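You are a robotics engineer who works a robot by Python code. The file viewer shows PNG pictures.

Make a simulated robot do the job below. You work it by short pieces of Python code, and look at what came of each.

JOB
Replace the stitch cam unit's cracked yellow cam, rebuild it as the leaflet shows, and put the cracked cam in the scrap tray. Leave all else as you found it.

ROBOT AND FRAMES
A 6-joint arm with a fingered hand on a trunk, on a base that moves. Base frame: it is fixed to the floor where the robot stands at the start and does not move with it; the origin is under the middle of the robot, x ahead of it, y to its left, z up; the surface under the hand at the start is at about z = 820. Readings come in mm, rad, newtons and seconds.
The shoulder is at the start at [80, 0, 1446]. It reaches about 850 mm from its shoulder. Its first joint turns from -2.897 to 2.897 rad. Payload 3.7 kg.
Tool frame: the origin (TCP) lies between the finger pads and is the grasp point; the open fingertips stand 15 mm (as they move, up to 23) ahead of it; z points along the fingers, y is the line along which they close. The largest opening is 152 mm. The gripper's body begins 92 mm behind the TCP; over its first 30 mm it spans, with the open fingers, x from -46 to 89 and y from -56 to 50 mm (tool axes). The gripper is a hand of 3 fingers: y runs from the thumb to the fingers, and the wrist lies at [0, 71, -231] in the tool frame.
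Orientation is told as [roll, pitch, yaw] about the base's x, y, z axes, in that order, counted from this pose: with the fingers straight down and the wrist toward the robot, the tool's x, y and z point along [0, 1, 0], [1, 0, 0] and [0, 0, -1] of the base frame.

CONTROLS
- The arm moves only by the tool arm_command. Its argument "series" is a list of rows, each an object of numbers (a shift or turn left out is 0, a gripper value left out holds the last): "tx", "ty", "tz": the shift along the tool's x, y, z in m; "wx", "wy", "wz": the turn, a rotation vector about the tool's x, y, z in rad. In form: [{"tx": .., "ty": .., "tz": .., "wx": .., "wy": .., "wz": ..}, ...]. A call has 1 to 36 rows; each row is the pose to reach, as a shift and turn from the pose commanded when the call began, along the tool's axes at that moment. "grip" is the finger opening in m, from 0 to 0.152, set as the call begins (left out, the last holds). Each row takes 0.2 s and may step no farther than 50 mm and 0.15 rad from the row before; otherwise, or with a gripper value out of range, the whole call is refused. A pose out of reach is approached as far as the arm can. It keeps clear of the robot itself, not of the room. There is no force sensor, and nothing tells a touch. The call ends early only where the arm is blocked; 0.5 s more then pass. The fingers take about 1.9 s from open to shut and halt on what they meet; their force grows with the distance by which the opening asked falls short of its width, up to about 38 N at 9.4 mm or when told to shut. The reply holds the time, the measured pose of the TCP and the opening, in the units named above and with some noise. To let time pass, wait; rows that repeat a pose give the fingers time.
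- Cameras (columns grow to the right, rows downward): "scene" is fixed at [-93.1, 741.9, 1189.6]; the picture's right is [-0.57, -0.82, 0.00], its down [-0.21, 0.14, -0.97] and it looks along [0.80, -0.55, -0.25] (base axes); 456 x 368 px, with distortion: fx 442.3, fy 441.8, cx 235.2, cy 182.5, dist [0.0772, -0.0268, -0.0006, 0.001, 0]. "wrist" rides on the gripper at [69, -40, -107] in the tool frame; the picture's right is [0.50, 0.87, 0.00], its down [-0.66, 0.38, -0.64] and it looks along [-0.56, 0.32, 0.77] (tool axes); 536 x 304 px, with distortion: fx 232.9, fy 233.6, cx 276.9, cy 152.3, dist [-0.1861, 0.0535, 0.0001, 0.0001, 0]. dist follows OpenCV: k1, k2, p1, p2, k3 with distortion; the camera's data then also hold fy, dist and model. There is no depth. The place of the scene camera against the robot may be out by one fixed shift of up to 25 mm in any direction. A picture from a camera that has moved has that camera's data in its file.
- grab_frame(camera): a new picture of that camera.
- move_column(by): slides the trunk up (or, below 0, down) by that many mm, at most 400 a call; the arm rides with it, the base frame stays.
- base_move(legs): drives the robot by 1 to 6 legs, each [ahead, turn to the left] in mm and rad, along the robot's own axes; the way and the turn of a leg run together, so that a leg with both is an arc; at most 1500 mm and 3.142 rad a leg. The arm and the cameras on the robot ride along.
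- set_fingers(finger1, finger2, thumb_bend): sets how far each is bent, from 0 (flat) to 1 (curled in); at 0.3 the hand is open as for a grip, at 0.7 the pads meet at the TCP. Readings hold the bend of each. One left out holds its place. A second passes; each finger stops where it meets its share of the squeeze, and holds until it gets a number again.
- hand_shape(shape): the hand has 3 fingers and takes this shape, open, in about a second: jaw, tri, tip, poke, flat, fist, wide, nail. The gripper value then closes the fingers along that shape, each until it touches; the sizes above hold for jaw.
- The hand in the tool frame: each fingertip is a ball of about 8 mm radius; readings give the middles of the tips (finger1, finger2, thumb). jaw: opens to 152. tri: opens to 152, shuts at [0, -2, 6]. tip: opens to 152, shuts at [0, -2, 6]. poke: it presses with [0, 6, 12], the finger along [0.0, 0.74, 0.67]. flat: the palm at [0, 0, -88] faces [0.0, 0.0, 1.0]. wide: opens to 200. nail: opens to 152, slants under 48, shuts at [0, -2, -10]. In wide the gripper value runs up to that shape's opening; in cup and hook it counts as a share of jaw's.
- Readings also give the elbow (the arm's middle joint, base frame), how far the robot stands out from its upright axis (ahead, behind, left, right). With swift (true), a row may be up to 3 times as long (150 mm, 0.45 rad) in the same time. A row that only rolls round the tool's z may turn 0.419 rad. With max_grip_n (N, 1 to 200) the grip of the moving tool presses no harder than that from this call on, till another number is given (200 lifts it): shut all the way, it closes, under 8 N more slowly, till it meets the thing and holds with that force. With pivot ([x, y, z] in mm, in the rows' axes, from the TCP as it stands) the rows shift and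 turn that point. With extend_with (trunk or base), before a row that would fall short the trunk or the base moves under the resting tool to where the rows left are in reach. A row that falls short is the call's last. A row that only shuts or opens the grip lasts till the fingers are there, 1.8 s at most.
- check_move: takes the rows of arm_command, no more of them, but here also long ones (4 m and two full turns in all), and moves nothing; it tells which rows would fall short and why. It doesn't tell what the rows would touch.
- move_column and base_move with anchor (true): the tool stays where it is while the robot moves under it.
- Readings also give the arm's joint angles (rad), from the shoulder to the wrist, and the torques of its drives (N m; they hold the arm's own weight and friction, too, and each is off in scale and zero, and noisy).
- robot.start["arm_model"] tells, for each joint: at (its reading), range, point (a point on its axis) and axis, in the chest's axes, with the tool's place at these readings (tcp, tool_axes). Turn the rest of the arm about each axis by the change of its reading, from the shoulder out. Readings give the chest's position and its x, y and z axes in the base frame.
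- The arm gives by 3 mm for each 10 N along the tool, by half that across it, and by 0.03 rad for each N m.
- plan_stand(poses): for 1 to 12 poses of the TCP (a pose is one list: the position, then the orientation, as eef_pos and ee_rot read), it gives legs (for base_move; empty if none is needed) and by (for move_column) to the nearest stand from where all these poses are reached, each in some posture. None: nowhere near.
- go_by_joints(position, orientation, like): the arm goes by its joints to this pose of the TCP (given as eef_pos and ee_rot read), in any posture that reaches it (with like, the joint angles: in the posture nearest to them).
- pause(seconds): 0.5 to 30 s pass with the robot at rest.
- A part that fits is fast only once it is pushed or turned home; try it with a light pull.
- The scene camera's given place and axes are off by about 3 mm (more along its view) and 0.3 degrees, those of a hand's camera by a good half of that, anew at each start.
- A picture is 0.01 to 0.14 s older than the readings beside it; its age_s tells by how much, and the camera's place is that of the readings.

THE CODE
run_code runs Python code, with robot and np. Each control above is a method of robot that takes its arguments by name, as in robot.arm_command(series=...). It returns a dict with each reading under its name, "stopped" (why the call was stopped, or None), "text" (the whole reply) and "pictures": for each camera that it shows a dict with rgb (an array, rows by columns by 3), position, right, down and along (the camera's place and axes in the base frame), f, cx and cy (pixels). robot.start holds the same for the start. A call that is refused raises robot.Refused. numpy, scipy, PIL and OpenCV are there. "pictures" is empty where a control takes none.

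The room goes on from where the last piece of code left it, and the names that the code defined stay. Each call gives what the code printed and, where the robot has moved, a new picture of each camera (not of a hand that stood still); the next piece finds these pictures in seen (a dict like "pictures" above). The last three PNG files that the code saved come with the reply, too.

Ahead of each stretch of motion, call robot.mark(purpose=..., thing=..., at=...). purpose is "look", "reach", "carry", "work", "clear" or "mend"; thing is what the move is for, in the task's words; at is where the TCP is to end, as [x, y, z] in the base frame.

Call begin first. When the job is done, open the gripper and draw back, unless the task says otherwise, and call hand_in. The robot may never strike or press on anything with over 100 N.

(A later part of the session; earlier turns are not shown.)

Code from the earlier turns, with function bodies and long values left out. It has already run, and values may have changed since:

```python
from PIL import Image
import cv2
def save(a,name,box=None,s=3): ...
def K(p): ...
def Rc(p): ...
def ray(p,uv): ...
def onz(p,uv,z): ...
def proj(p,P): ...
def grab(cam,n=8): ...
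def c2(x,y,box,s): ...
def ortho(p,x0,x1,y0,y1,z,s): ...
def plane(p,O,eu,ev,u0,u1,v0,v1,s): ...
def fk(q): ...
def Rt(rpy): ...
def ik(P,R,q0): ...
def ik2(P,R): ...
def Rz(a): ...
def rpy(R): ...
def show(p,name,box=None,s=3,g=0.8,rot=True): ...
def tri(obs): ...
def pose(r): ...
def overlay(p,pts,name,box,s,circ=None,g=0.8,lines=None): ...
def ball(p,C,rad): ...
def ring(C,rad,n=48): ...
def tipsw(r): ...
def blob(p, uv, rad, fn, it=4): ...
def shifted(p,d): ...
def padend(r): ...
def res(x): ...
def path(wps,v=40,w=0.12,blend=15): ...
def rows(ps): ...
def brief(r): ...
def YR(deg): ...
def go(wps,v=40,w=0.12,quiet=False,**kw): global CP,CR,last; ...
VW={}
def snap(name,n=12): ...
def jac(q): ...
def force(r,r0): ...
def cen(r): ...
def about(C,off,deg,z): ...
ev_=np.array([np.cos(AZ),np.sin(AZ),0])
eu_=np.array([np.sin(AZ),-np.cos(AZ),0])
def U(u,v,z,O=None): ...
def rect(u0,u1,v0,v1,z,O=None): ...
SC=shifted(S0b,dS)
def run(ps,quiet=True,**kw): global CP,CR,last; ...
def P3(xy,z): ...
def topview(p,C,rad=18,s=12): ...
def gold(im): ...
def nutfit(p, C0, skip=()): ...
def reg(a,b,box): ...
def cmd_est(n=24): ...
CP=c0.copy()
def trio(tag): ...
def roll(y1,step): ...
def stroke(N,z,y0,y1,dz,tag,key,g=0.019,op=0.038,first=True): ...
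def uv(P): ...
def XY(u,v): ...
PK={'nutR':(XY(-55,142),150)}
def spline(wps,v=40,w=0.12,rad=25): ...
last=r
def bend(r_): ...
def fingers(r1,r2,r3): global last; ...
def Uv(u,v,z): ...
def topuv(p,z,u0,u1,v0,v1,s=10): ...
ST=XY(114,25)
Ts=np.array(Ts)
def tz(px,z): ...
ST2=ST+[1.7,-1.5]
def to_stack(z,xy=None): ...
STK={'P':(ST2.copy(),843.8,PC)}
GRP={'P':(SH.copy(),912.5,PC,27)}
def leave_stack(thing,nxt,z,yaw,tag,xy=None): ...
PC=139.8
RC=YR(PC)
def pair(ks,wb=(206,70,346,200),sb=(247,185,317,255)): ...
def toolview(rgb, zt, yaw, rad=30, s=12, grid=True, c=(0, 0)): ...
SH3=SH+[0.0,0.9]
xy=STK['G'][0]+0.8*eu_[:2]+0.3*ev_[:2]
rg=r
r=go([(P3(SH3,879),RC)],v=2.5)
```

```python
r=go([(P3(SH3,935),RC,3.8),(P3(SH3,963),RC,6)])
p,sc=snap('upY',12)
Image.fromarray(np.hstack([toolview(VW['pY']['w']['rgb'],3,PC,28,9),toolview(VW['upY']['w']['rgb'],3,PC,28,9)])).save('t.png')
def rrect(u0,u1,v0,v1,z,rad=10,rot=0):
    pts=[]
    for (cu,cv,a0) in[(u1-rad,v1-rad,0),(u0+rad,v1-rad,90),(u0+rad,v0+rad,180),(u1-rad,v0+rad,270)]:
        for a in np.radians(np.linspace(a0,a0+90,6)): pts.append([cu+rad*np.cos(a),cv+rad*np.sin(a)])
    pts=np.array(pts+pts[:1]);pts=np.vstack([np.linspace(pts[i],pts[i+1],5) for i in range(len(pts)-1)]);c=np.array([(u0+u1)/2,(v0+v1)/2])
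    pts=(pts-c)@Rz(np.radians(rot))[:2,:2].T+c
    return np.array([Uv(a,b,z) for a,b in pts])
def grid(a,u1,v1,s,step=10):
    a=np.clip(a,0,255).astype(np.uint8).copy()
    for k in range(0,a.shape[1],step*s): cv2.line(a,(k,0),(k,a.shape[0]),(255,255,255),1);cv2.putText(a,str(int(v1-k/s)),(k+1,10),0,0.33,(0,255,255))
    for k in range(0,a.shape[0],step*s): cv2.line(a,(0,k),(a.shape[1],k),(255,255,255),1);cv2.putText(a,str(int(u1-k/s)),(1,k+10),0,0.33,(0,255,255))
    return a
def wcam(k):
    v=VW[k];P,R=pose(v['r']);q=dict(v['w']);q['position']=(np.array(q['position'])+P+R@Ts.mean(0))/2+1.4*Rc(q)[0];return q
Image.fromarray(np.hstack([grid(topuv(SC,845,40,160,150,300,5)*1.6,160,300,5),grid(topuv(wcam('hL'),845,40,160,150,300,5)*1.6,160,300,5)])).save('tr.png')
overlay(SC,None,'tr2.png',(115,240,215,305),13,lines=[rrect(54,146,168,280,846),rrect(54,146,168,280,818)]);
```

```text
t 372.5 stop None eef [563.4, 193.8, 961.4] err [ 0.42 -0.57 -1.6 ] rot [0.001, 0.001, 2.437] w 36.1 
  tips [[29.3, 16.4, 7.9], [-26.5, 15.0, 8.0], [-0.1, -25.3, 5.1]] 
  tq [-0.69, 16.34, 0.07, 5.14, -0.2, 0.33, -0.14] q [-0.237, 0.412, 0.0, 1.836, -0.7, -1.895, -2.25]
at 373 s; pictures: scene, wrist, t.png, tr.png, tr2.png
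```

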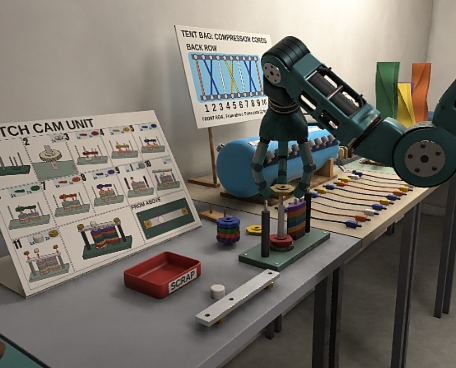

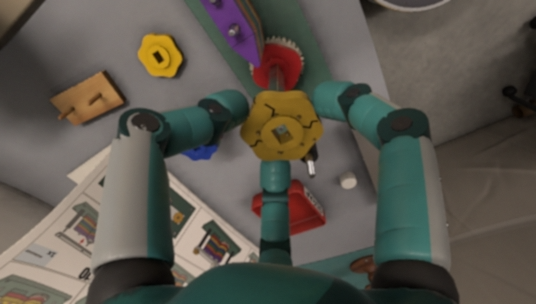

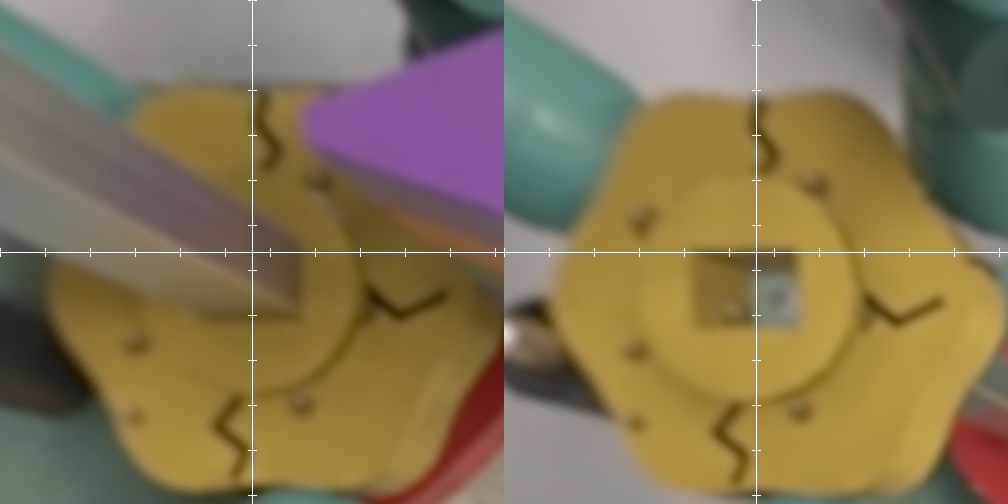

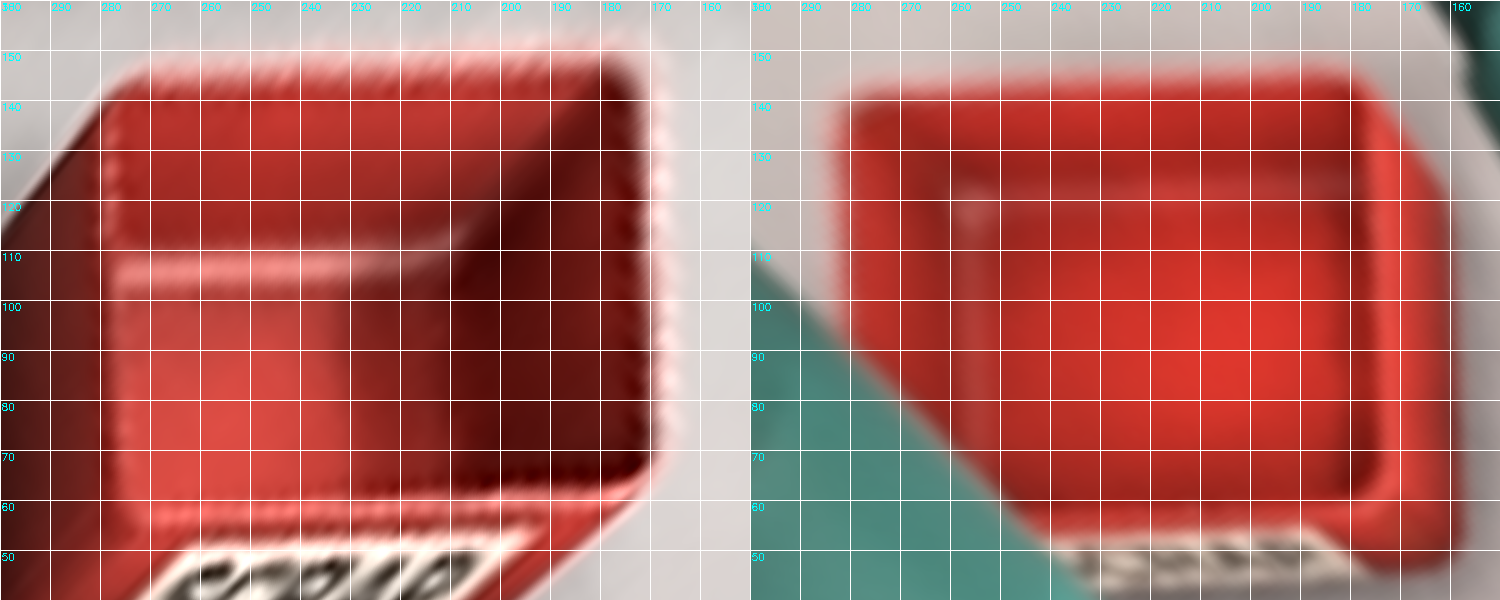

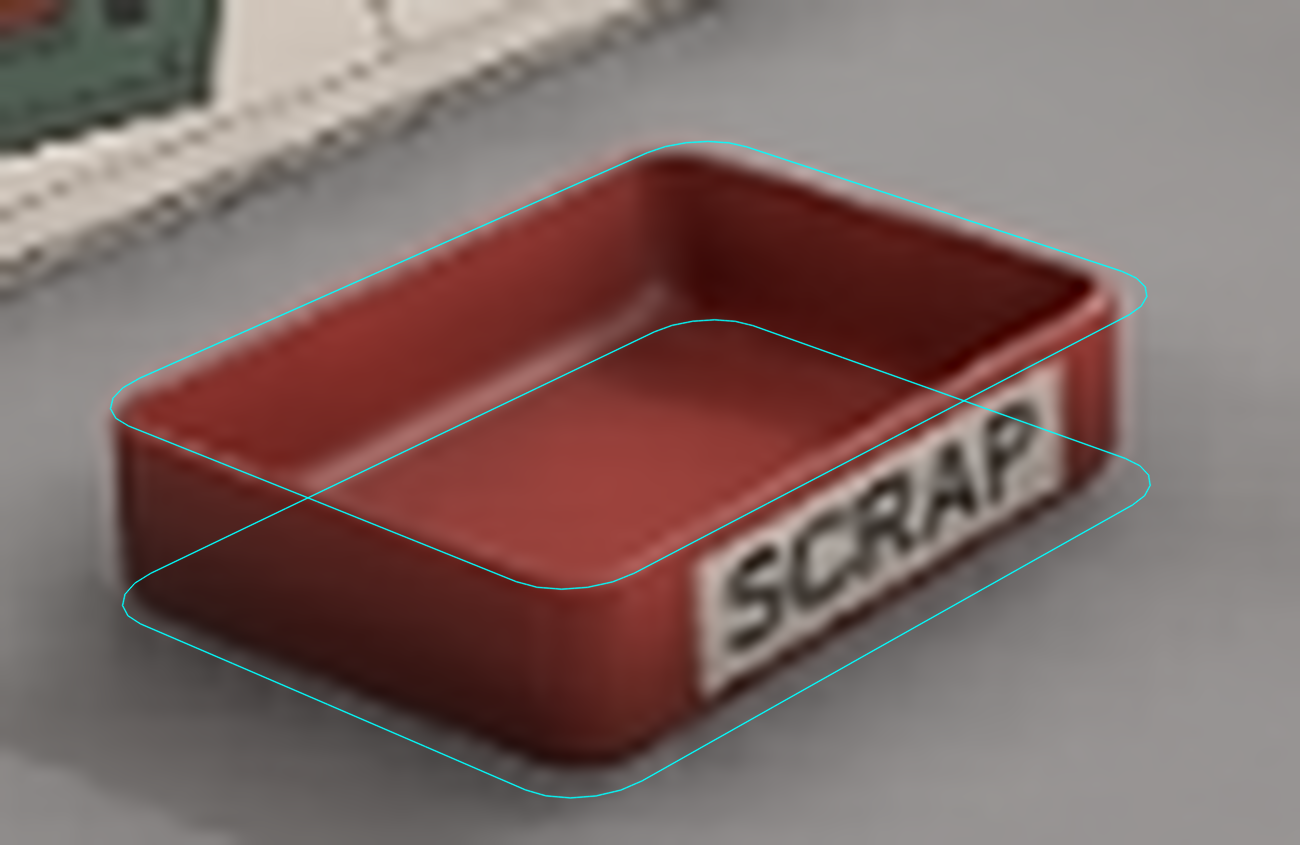

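```python
TR=XY(93.5,225.5);RT=YR(196.8)
r=run(spline([(P3(SH3,971),RC,10),(P3(XY(40,110),970),YR(165)),(P3(TR,935),YR(193)),(P3(TR,875),RT,28),(P3(TR,858),RT,7)],w=0.14),quiet=False)
p,sc=snap('tray',10);show(p,'w.png',(116,0,436,250),4);show(sc,'s.png',(110,205,220,305),10)
```

```text
t 375.3 stop None eef [579.5, 437.1, 856.0] err [ 0.46  0.04 -2.  ] rot [-0.003, -0.003, -2.85] w 36.0 
  tips [[29.3, 16.4, 7.9], [-26.5, 15.0, 8.0], [-0.1, -25.3, 5.1]] 
  tq [-0.2, 20.2, 0.01, 6.02, -0.18, 0.62, -0.14] q [-0.534, 0.707, 0.0, 0.883, -0.4, -1.007, -2.482]
at 375 s; pictures: scene, wrist, w.png, s.png
```

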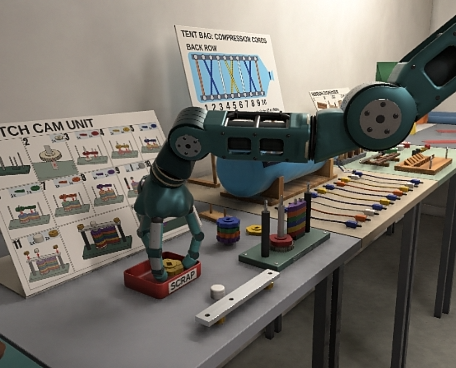

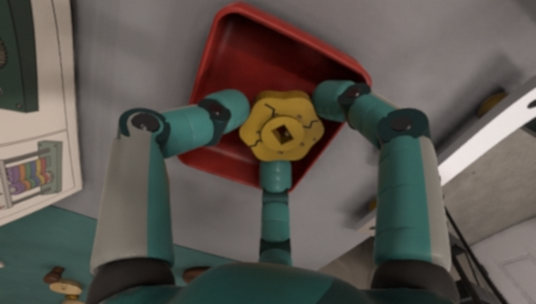

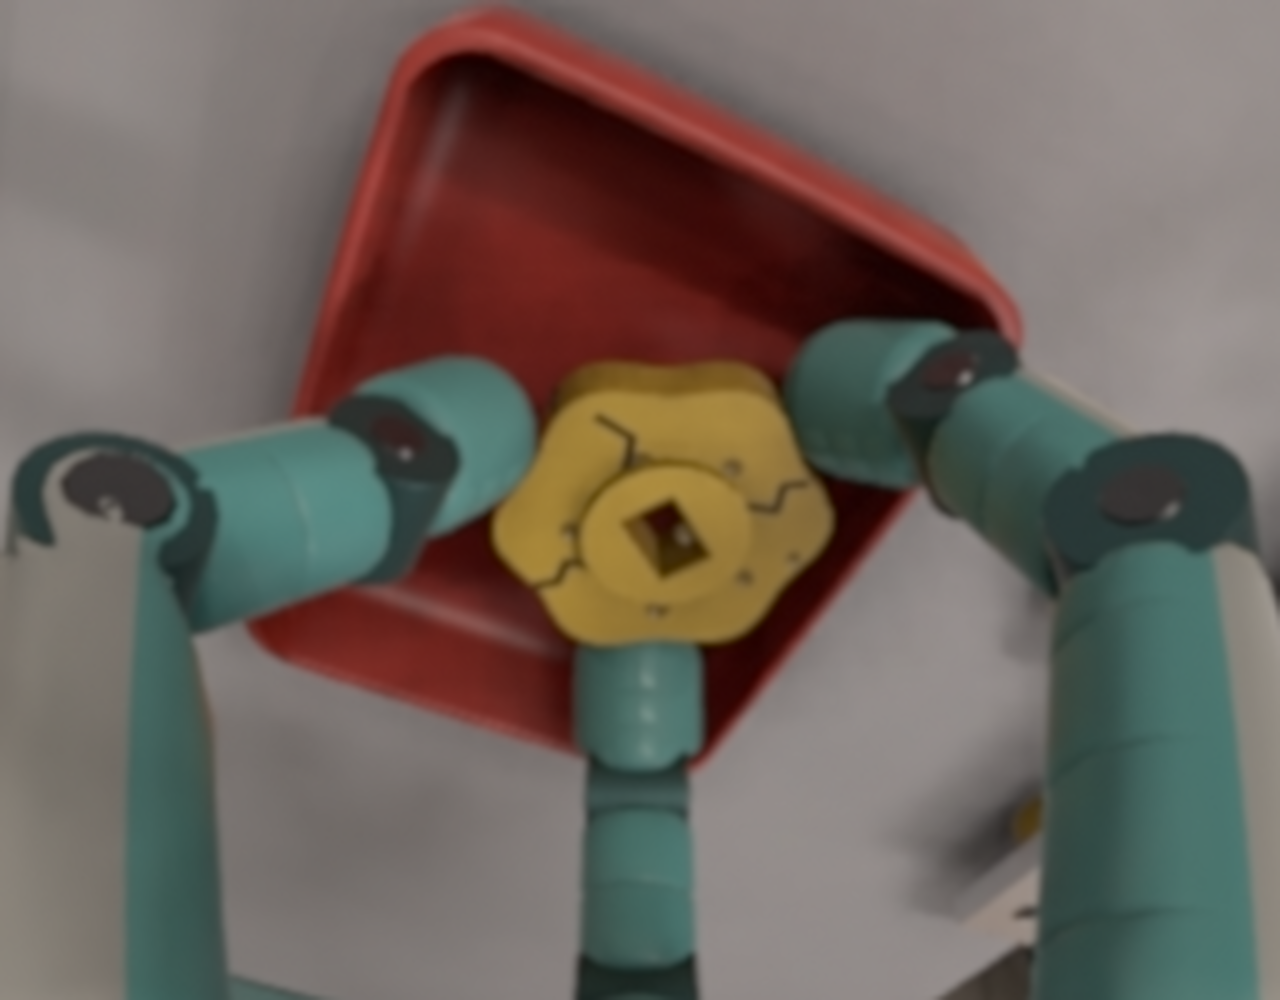

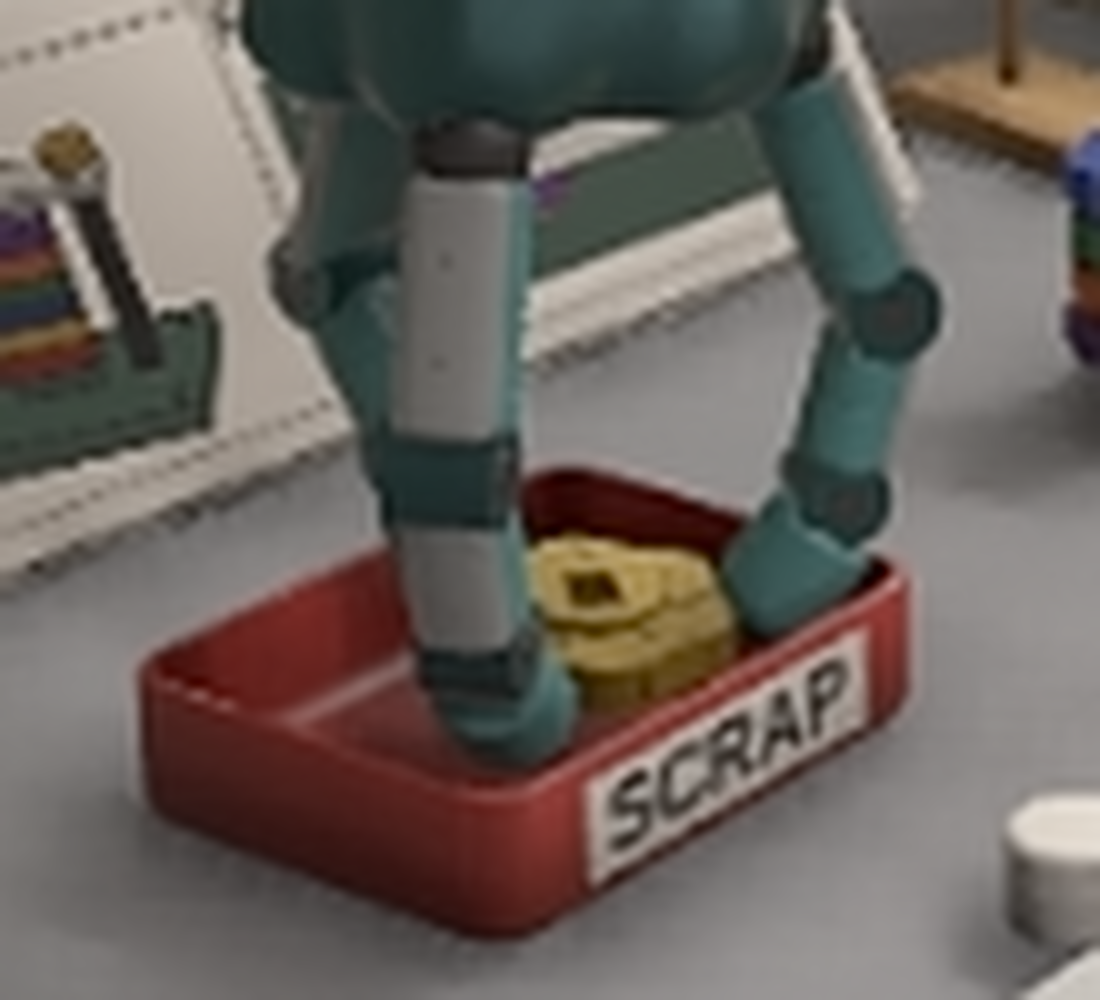

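```python
r0=last
r=go([(P3(TR,850.5),RT)],v=3);print(force(r,r0))
robot.mark(purpose='clear',thing='cracked yellow cam',at=P3(TR,900).tolist())
r=fingers(33.5,33,30)
p,sc=snap('tray2',6);show(p,'w.png',(116,0,436,250),3);show(sc,'s.png',(110,205,220,305),9)
```

```text
t 376.3 stop None eef [578.0, 436.6, 848.9] err [-1.04 -0.46 -1.6 ] rot [-0.003, -0.003, -2.85] w 36.0 
  tips [[29.3, 16.4, 7.9], [-26.5, 15.0, 8.0], [-0.1, -25.3, 5.1]] 
  tq [-0.71, 21.54, 0.31, 5.92, -0.17, 0.65, -0.1] q [-0.534, 0.707, 0.0, 0.853, -0.408, -0.979, -2.468]
[-0.57  0.14  1.66]
fingers [0.56, 0.56, 0.58] r [35.08 34.39 31.5 ] z [7.  7.2 6.4] err [-0.94 -0.36 -1.3 ] tq [-0.38, 20.53, 0.47, 5.79, -0.11, 0.5, -0.06] None
at 378 s; pictures: scene, wrist, w.png, s.png
```

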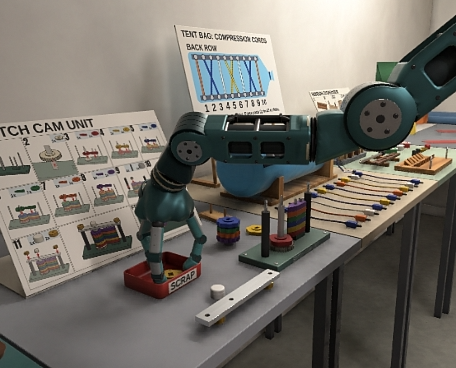

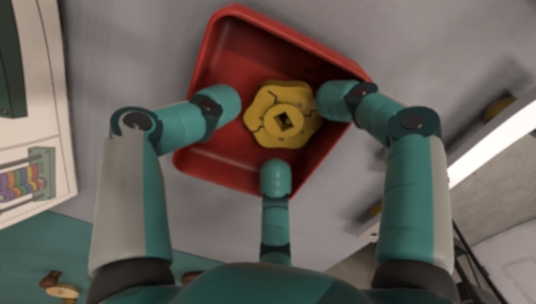

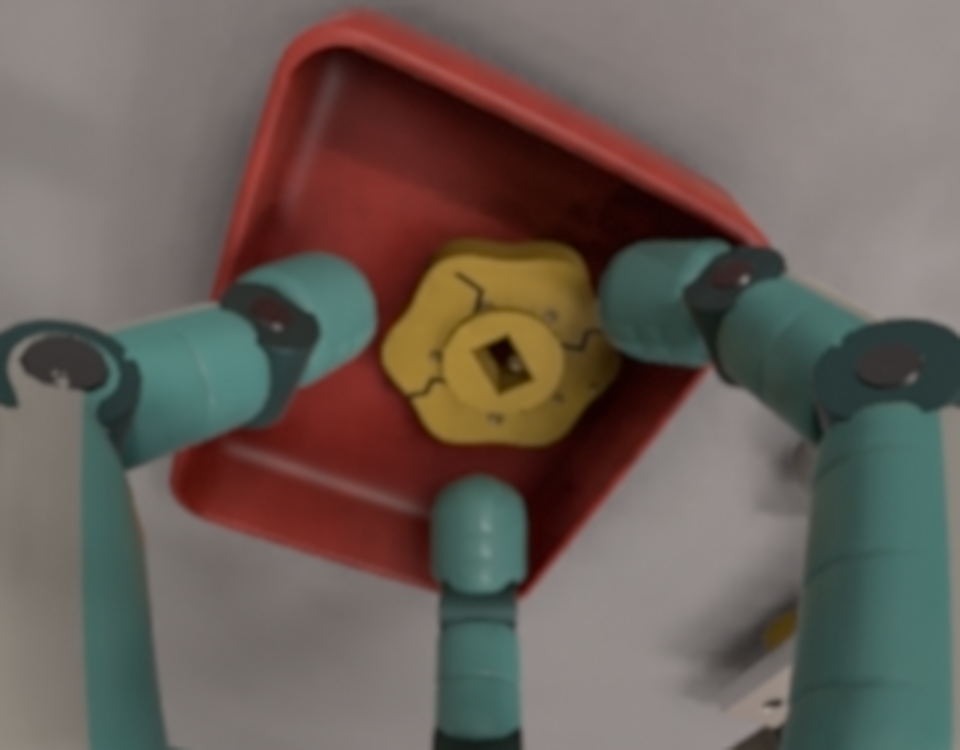

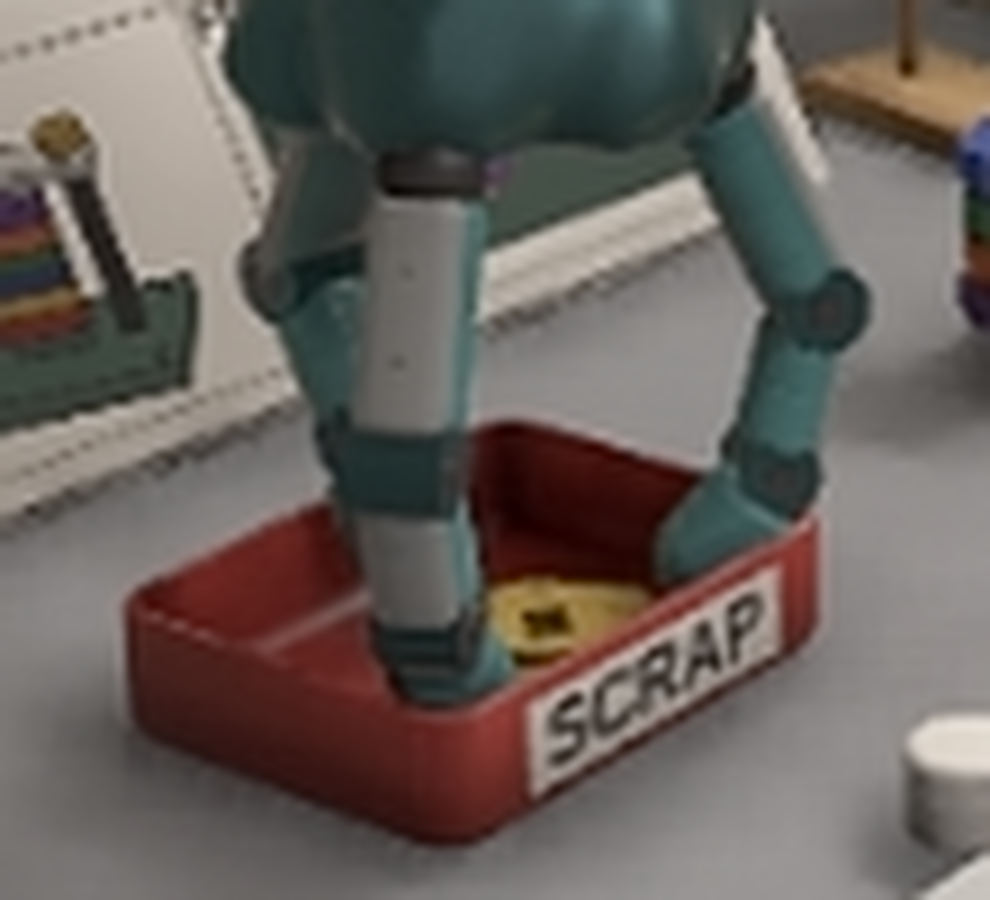

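```python
ims=[grid(255*(topuv(wcam(k),828.5,77,137,-102,-42,8)/255).clip(0,1)**.7,137,-42,8) for k in('upB','upY','aO')]
Image.fromarray(np.hstack(ims)).save('t.png')
Image.fromarray(grid(255*(topuv(wcam('upY'),825,30,230,-200,70,4)/255).clip(0,1)**.7,230,70,4,20)).save('t2.png')
```

```text
at 378 s; pictures: t.png, t2.png
```

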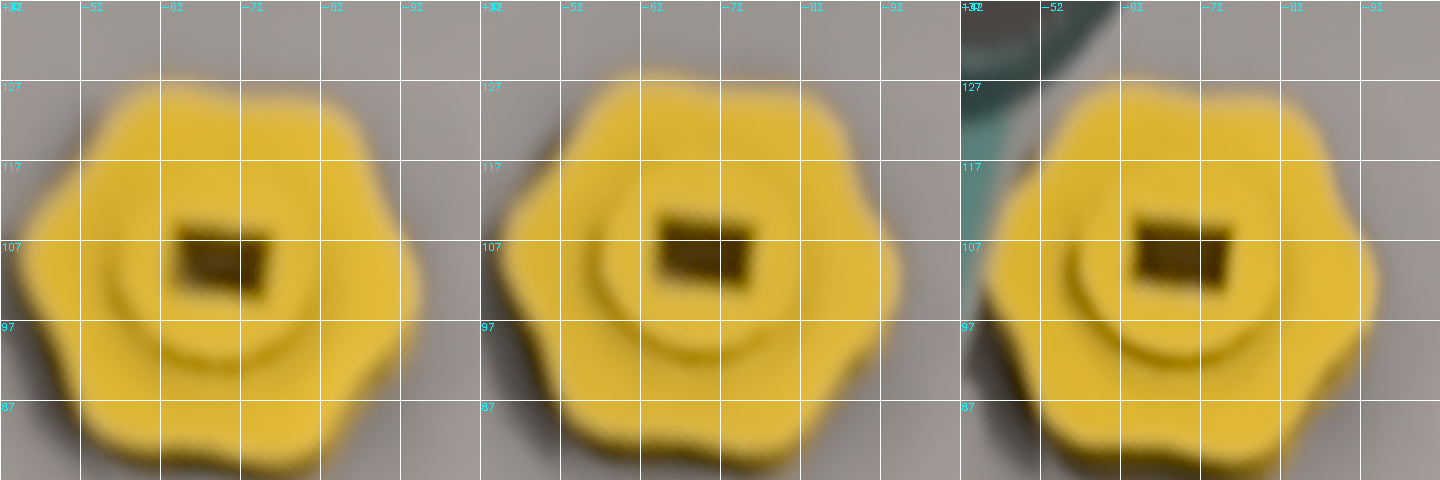

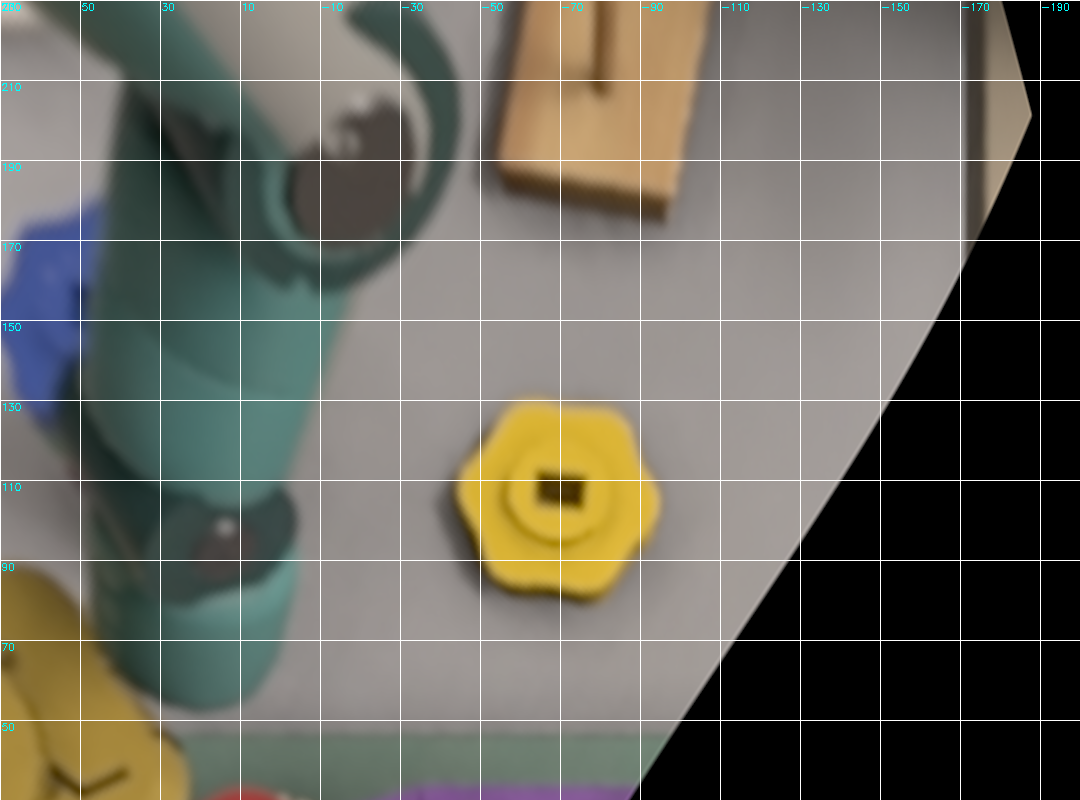

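```python
SP=XY(104.7,-69.8);PS=135.0;RS=YR(PS)
run(spline([(P3(TR,866),RT,7),(P3(TR,885),RT,18)]))
robot.mark(purpose='reach',thing='new yellow cam',at=P3(SP,837).tolist())
r=run(spline([(P3(XY(96,200),915),YR(191)),(P3(XY(104,-50),915),YR(139)),(P3(SP,890),RS,25),(P3(SP,858),RS,15)],w=0.14),grip=0.057,quiet=False)
p,sc=snap('hS',12)
Image.fromarray(toolview(p['rgb'],857-828.5,PS+4.3,40,12)).save('t.png');show(sc,'s.png',(200,180,310,280),10)
```

```text
t 381.5 stop None eef [685.3, 160.3, 857.1] err [ 0.74 -0.73 -0.9 ] rot [0.004, -0.002, 2.356] w 56.8 
  tips [[31.5, 17.9, 6.1], [-31.5, 18.5, 5.6], [0.0, -37.2, 6.3]] 
  tq [-0.32, 20.36, 0.68, 5.81, -0.41, 0.37, -0.07] q [-0.054, 0.642, 0.0, 1.009, -0.642, -1.365, -1.958]
at 381 s; pictures: scene, wrist, t.png, s.png
```

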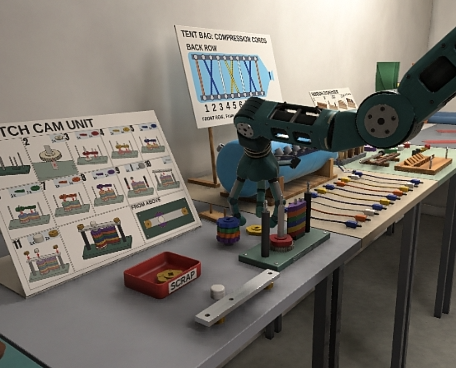

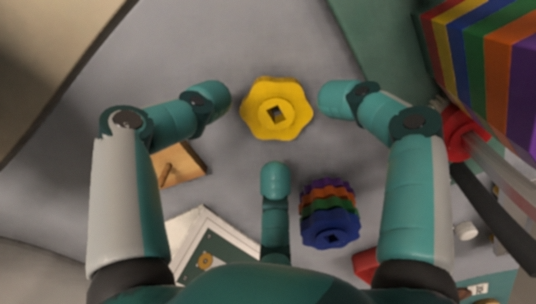

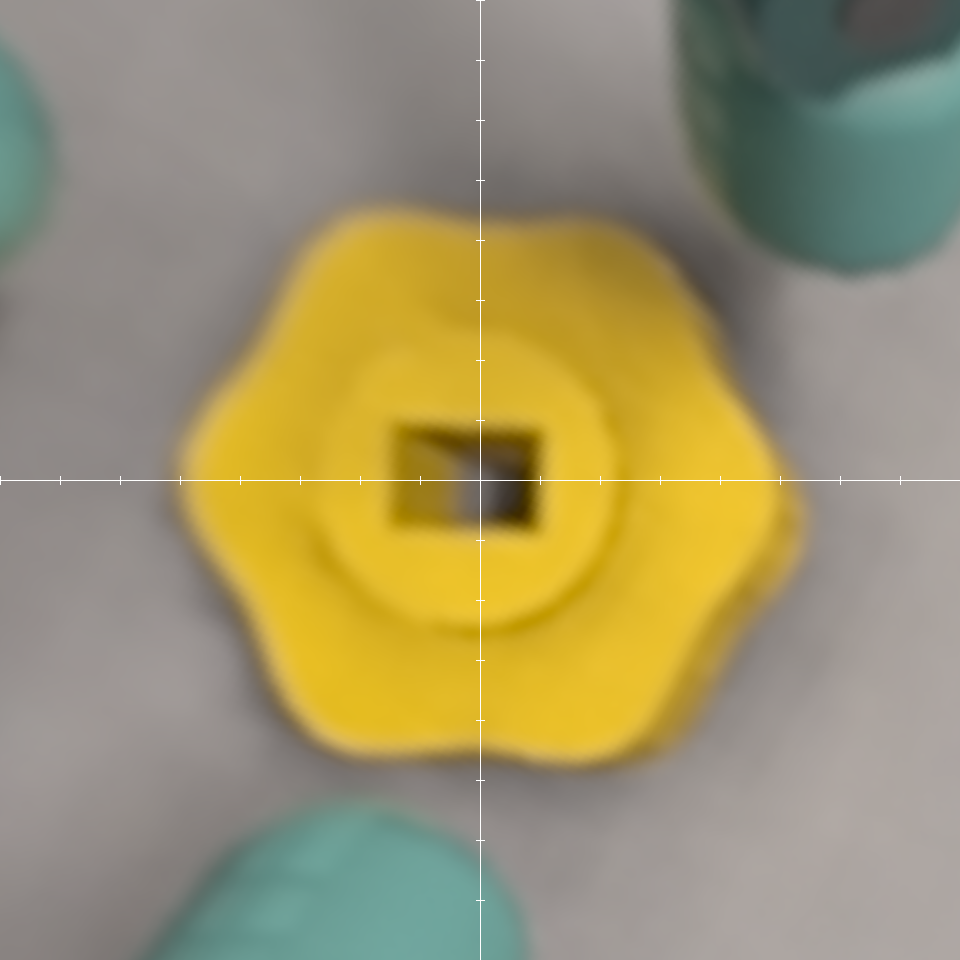

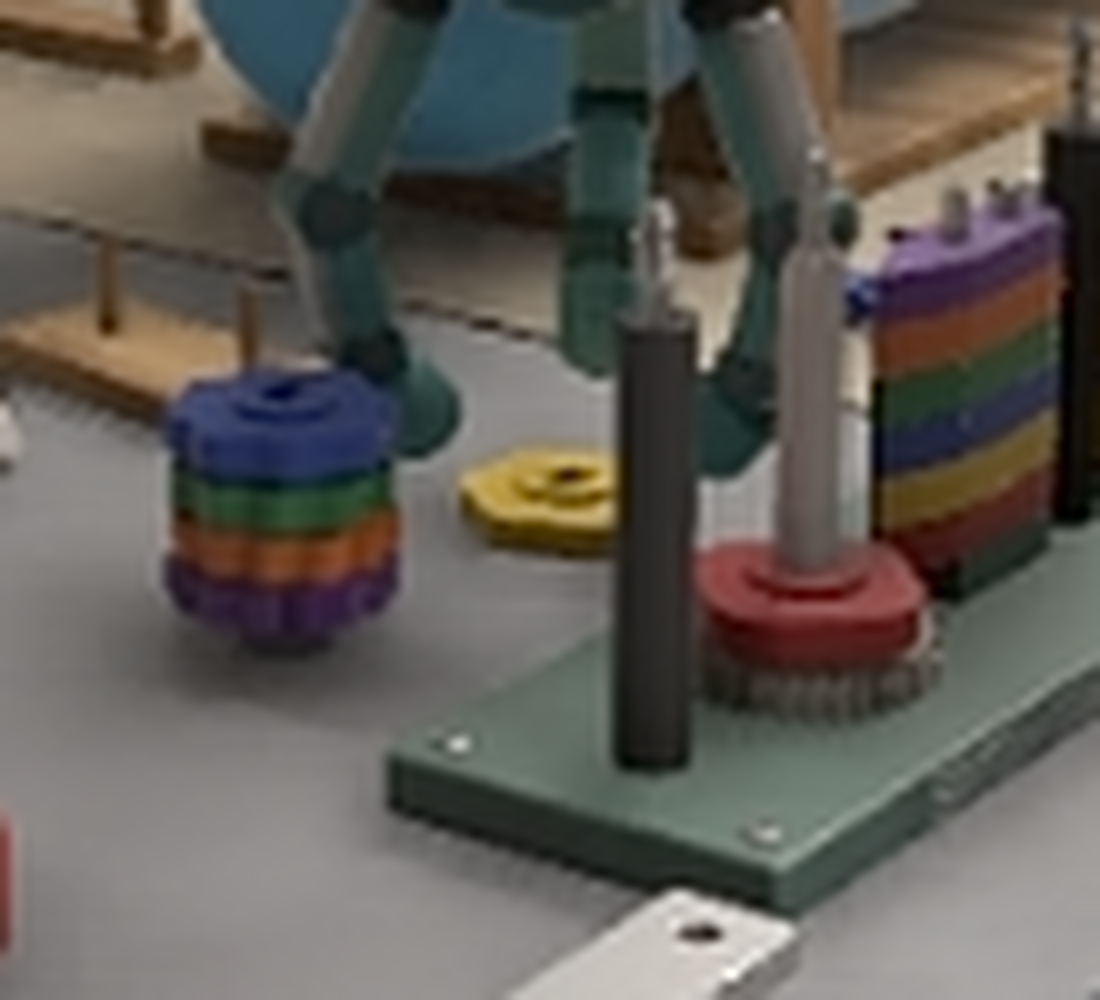

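```python
print(CP,PS,SP,uv(SP))
print(GRP,STK,PK,ST,ST2)
```

```text
[684.56 161.03 858.  ] 135.0 [684.56 161.03] [104.7 -69.8]
{'P': (array([562.98, 193.47]), 912.5, 141.5, 27), 'O': (array([563.18, 194.07]), 902, 139.8, 27.5), 'G': (array([562.98, 194.37]), 891, 139.8, 27), 'U': (array([562.42, 194.18]), 880, 139.8, 26.5), 'Y': (array([562.98, 194.37]), 869, 139.8, 24.5)} {'P': (array([664.6 , 252.29]), 843.8, 141.5), 'O': (array([664.21, 253.42]), 855.3, 139.8), 'G': (array([665.77, 252.58]), 866.3, 139.8), 'U': (array([666.43, 253.12]), 877.4, 139.8)} {'nutR': (array([465.26, 310.25]), 150), 'cap': (array([487.26, 391.65]), 190), 'nutL': (array([422.83, 435.25]), 200), 'bridge': (array([451.24, 375.19]), 138.8)} [662.9  253.79] [664.6  252.29]
at 381 s; pictures: none, as the robot has not moved
```

```python
w,s_=snap('hovN',12)
show(w,'w.png',None,2)
show(s_,'s.png',None,2.5)
save(toolview(w['rgb'],857-825.5,139.8,rad=35,s=10),'tv.png',None,1)
print(list(VW.keys()))
```

```text
['hR', 'aR', 'gR', 'pR', 'pR2', 'tR', 'oR1', 'gR1', 'tR1', 'oR2', 'gR2', 'tR2', 'oR3', 'gR3', 'tR3', 'oR4', 'gR4', 'tR4', 'oR5', 'gR5', 'tR5', 'oR6', 'gR6', 'tR6', 'oR7', 'gR7', 'tR7', 'tR8', 'tR9', 'tR10', 'tR11', 'tR12', 'tR12p', 'tR13', 'tR14', 'freeR', 'upR', 'pkR', 'pkR2', 'pkR3', 'pkRup', 'hL', 'hC', 'gC', 'pC', 'upC', 'pkC', 'pkC2', 'aL', 'gL0', 'tL1', 'tL2', 'tL3', 'tL4', 'tL5', 'tL6', 'tL7', 'tL8', 'tL9', 'tL10', 'tL11', 'tL12', 'tL13', 'tL14', 'freeL', 'upL', 'pkL', 'hB', 'aB', 'gB', 'aB2', 'pB', 'upB', 'pkB0', 'pkB1', 'pkB2', 'hK', 'aK', 'gK', 'pK', 'mK', 'upK', 'pkK', 'pkK2', 'hP', 'aP', 'gP', 'pP', 'upP', 'pkP0', 'pkP', 'stP', 'aO', 'gO', 'pO', 'upO', 'pkO', 'stO', 'aG', 'gG', 'pG', 'upG', 'pkG', 'stG', 'aU', 'gU', 'pU', 'upU', 'pkU', 'stU', 'aY', 'gY', 'pY', 'upY', 'tray',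 'tray2', 'hS', 'hovN']
at 381 s; pictures: w.png, s.png, tv.png
```

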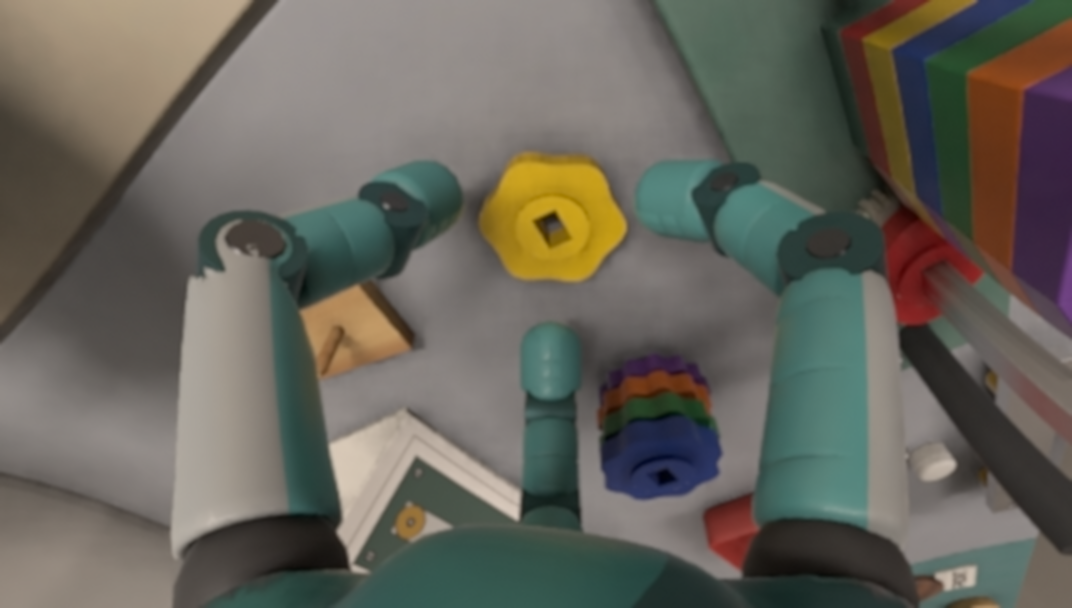

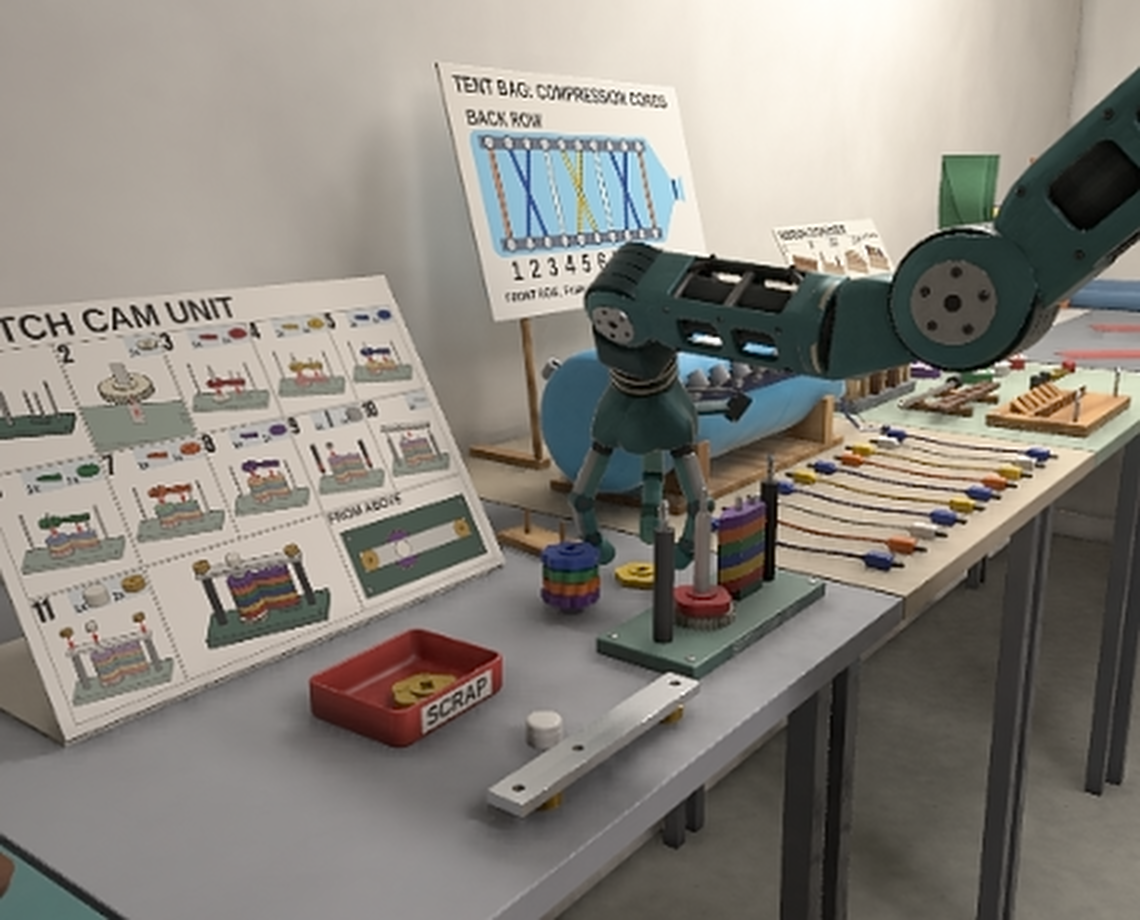

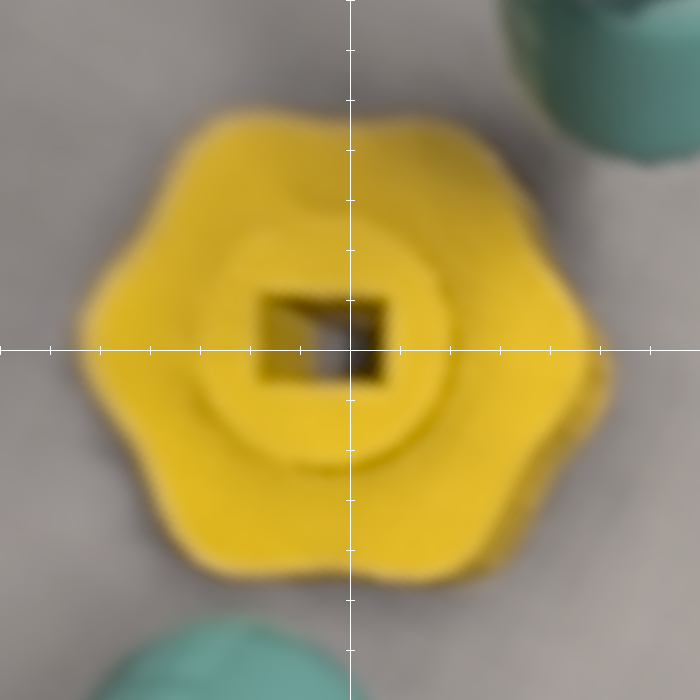

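```python
SP2=SP+1.0*ev_[:2]
r_a=last
r=run(spline([(P3(SP2,845),RS,7),(P3(SP2,838.3),RS,3.5)]),quiet=False)
print('F',force(r,r_a))
w,s_=snap('aN',8)
show(w,'w.png',(176,50,376,220),5)
save(toolview(w['rgb'],837.3-828.5,139.8,rad=35,s=10),'tv.png',None,1)
show(s_,'s.png',(215,190,300,260),10)
```

```text
t 382.5 stop None eef [684.4, 161.0, 836.9] err [ 0.16 -0.97 -1.4 ] rot [0.004, 0.0, 2.356] w 56.8 
  tips [[31.5, 17.9, 6.1], [-31.5, 18.5, 5.6], [0.0, -37.2, 6.3]] 
  tq [-0.64, 20.35, 0.51, 5.68, -0.36, 0.33, -0.07] q [-0.059, 0.651, 0.0, 0.913, -0.656, -1.3, -1.901]
F [-0.31  0.25  0.08]
at 383 s; pictures: scene, wrist, w.png, tv.png, s.png
```

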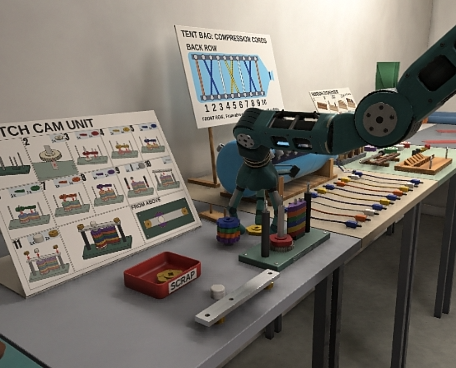

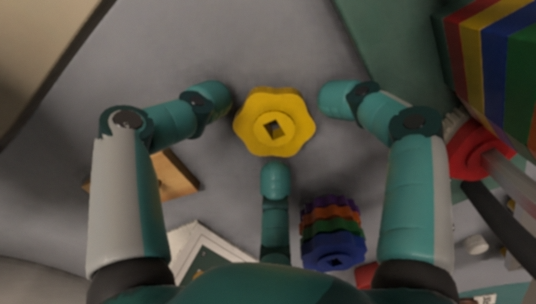

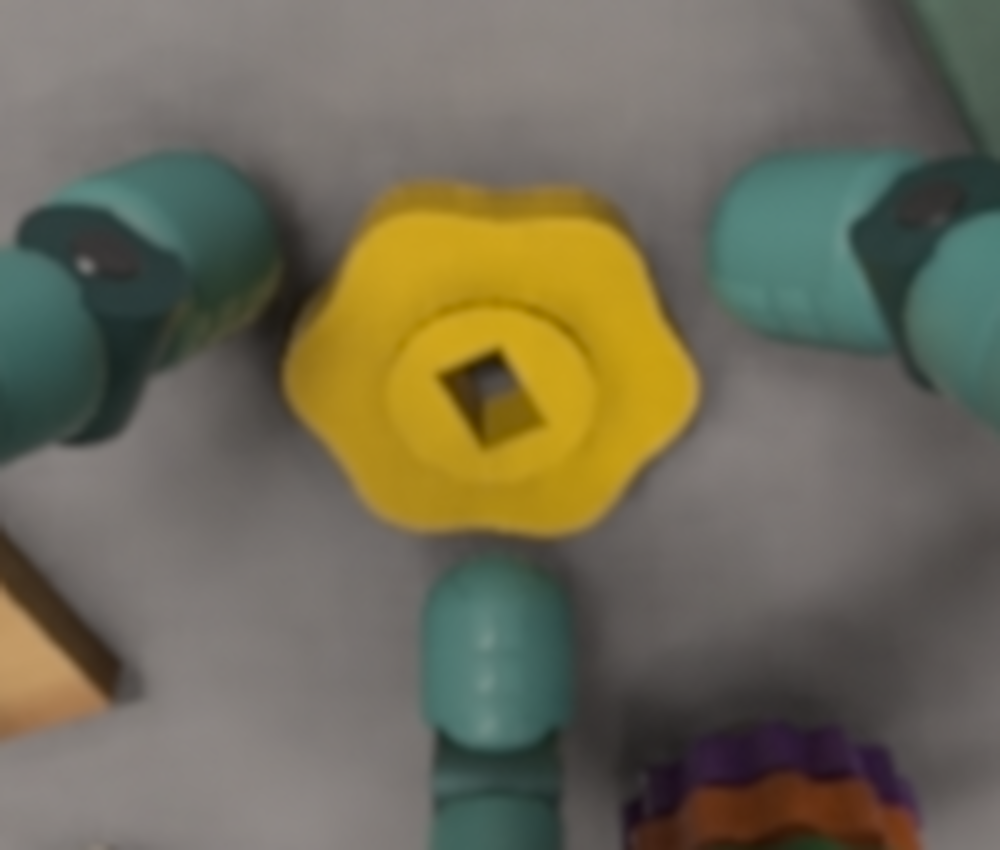

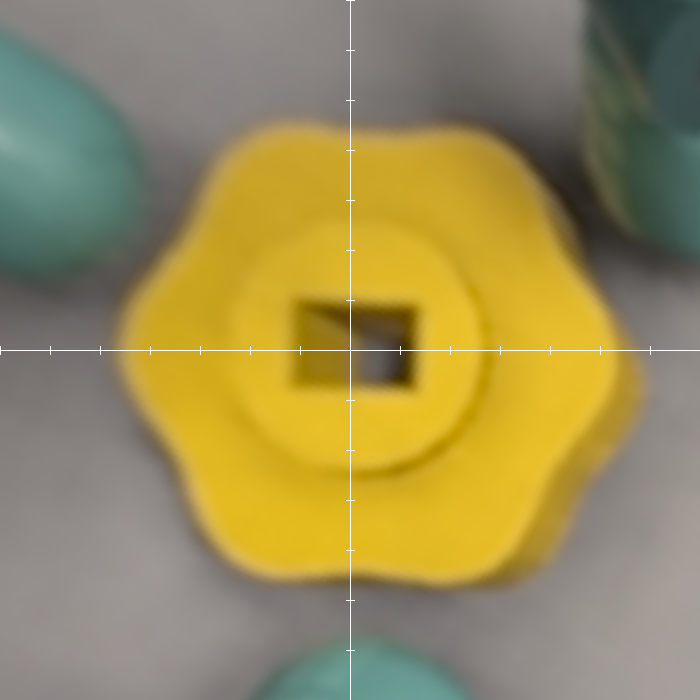

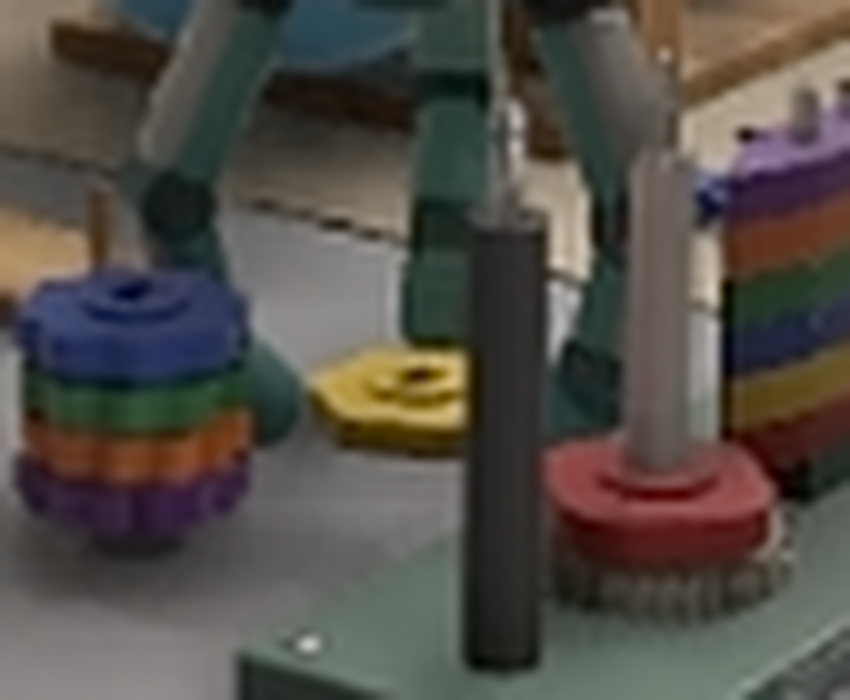

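```python
r_b=last
r=run([(P3(SP2,836.8),RS)],quiet=False)
print('F',force(r,r_b))
r_c=r
r=fingers(25,25,28.6)
print('F',force(r,r_c),cen(r))
w,s_=snap('gN',8)
show(w,'w.png',(176,50,376,220),5)
save(toolview(w['rgb'],836-828.5,139.8,rad=35,s=10),'tv.png',None,1)
show(s_,'s.png',(215,190,300,260),10)
```

```text
t 383.0 stop None eef [682.7, 162.5, 836.1] err [-1.54  0.53 -0.7 ] rot [0.003, 0.0, 2.356] w 56.8 
  tips [[31.5, 17.9, 6.1], [-31.5, 18.5, 5.6], [0.0, -37.2, 6.3]] 
  tq [-0.11, 20.5, 0.47, 5.96, -0.25, 0.41, -0.08] q [-0.059, 0.653, 0.0, 0.909, -0.656, -1.297, -1.899]
F [0.15 0.14 0.12]
fingers [0.58, 0.58, 0.58] r [30.42 30.15 29.6 ] z [8.3 8.4 6.1] err [0.26 1.03 0.6 ] tq [-0.2, 17.6, 0.31, 4.86, -0.2, 0.32, -0.09] None
F [ 0.42 -0.71 -4.85] (array([0.16, 0.46]), np.float64(30.059208590662223))
at 384 s; pictures: scene, wrist, w.png, tv.png, s.png
```

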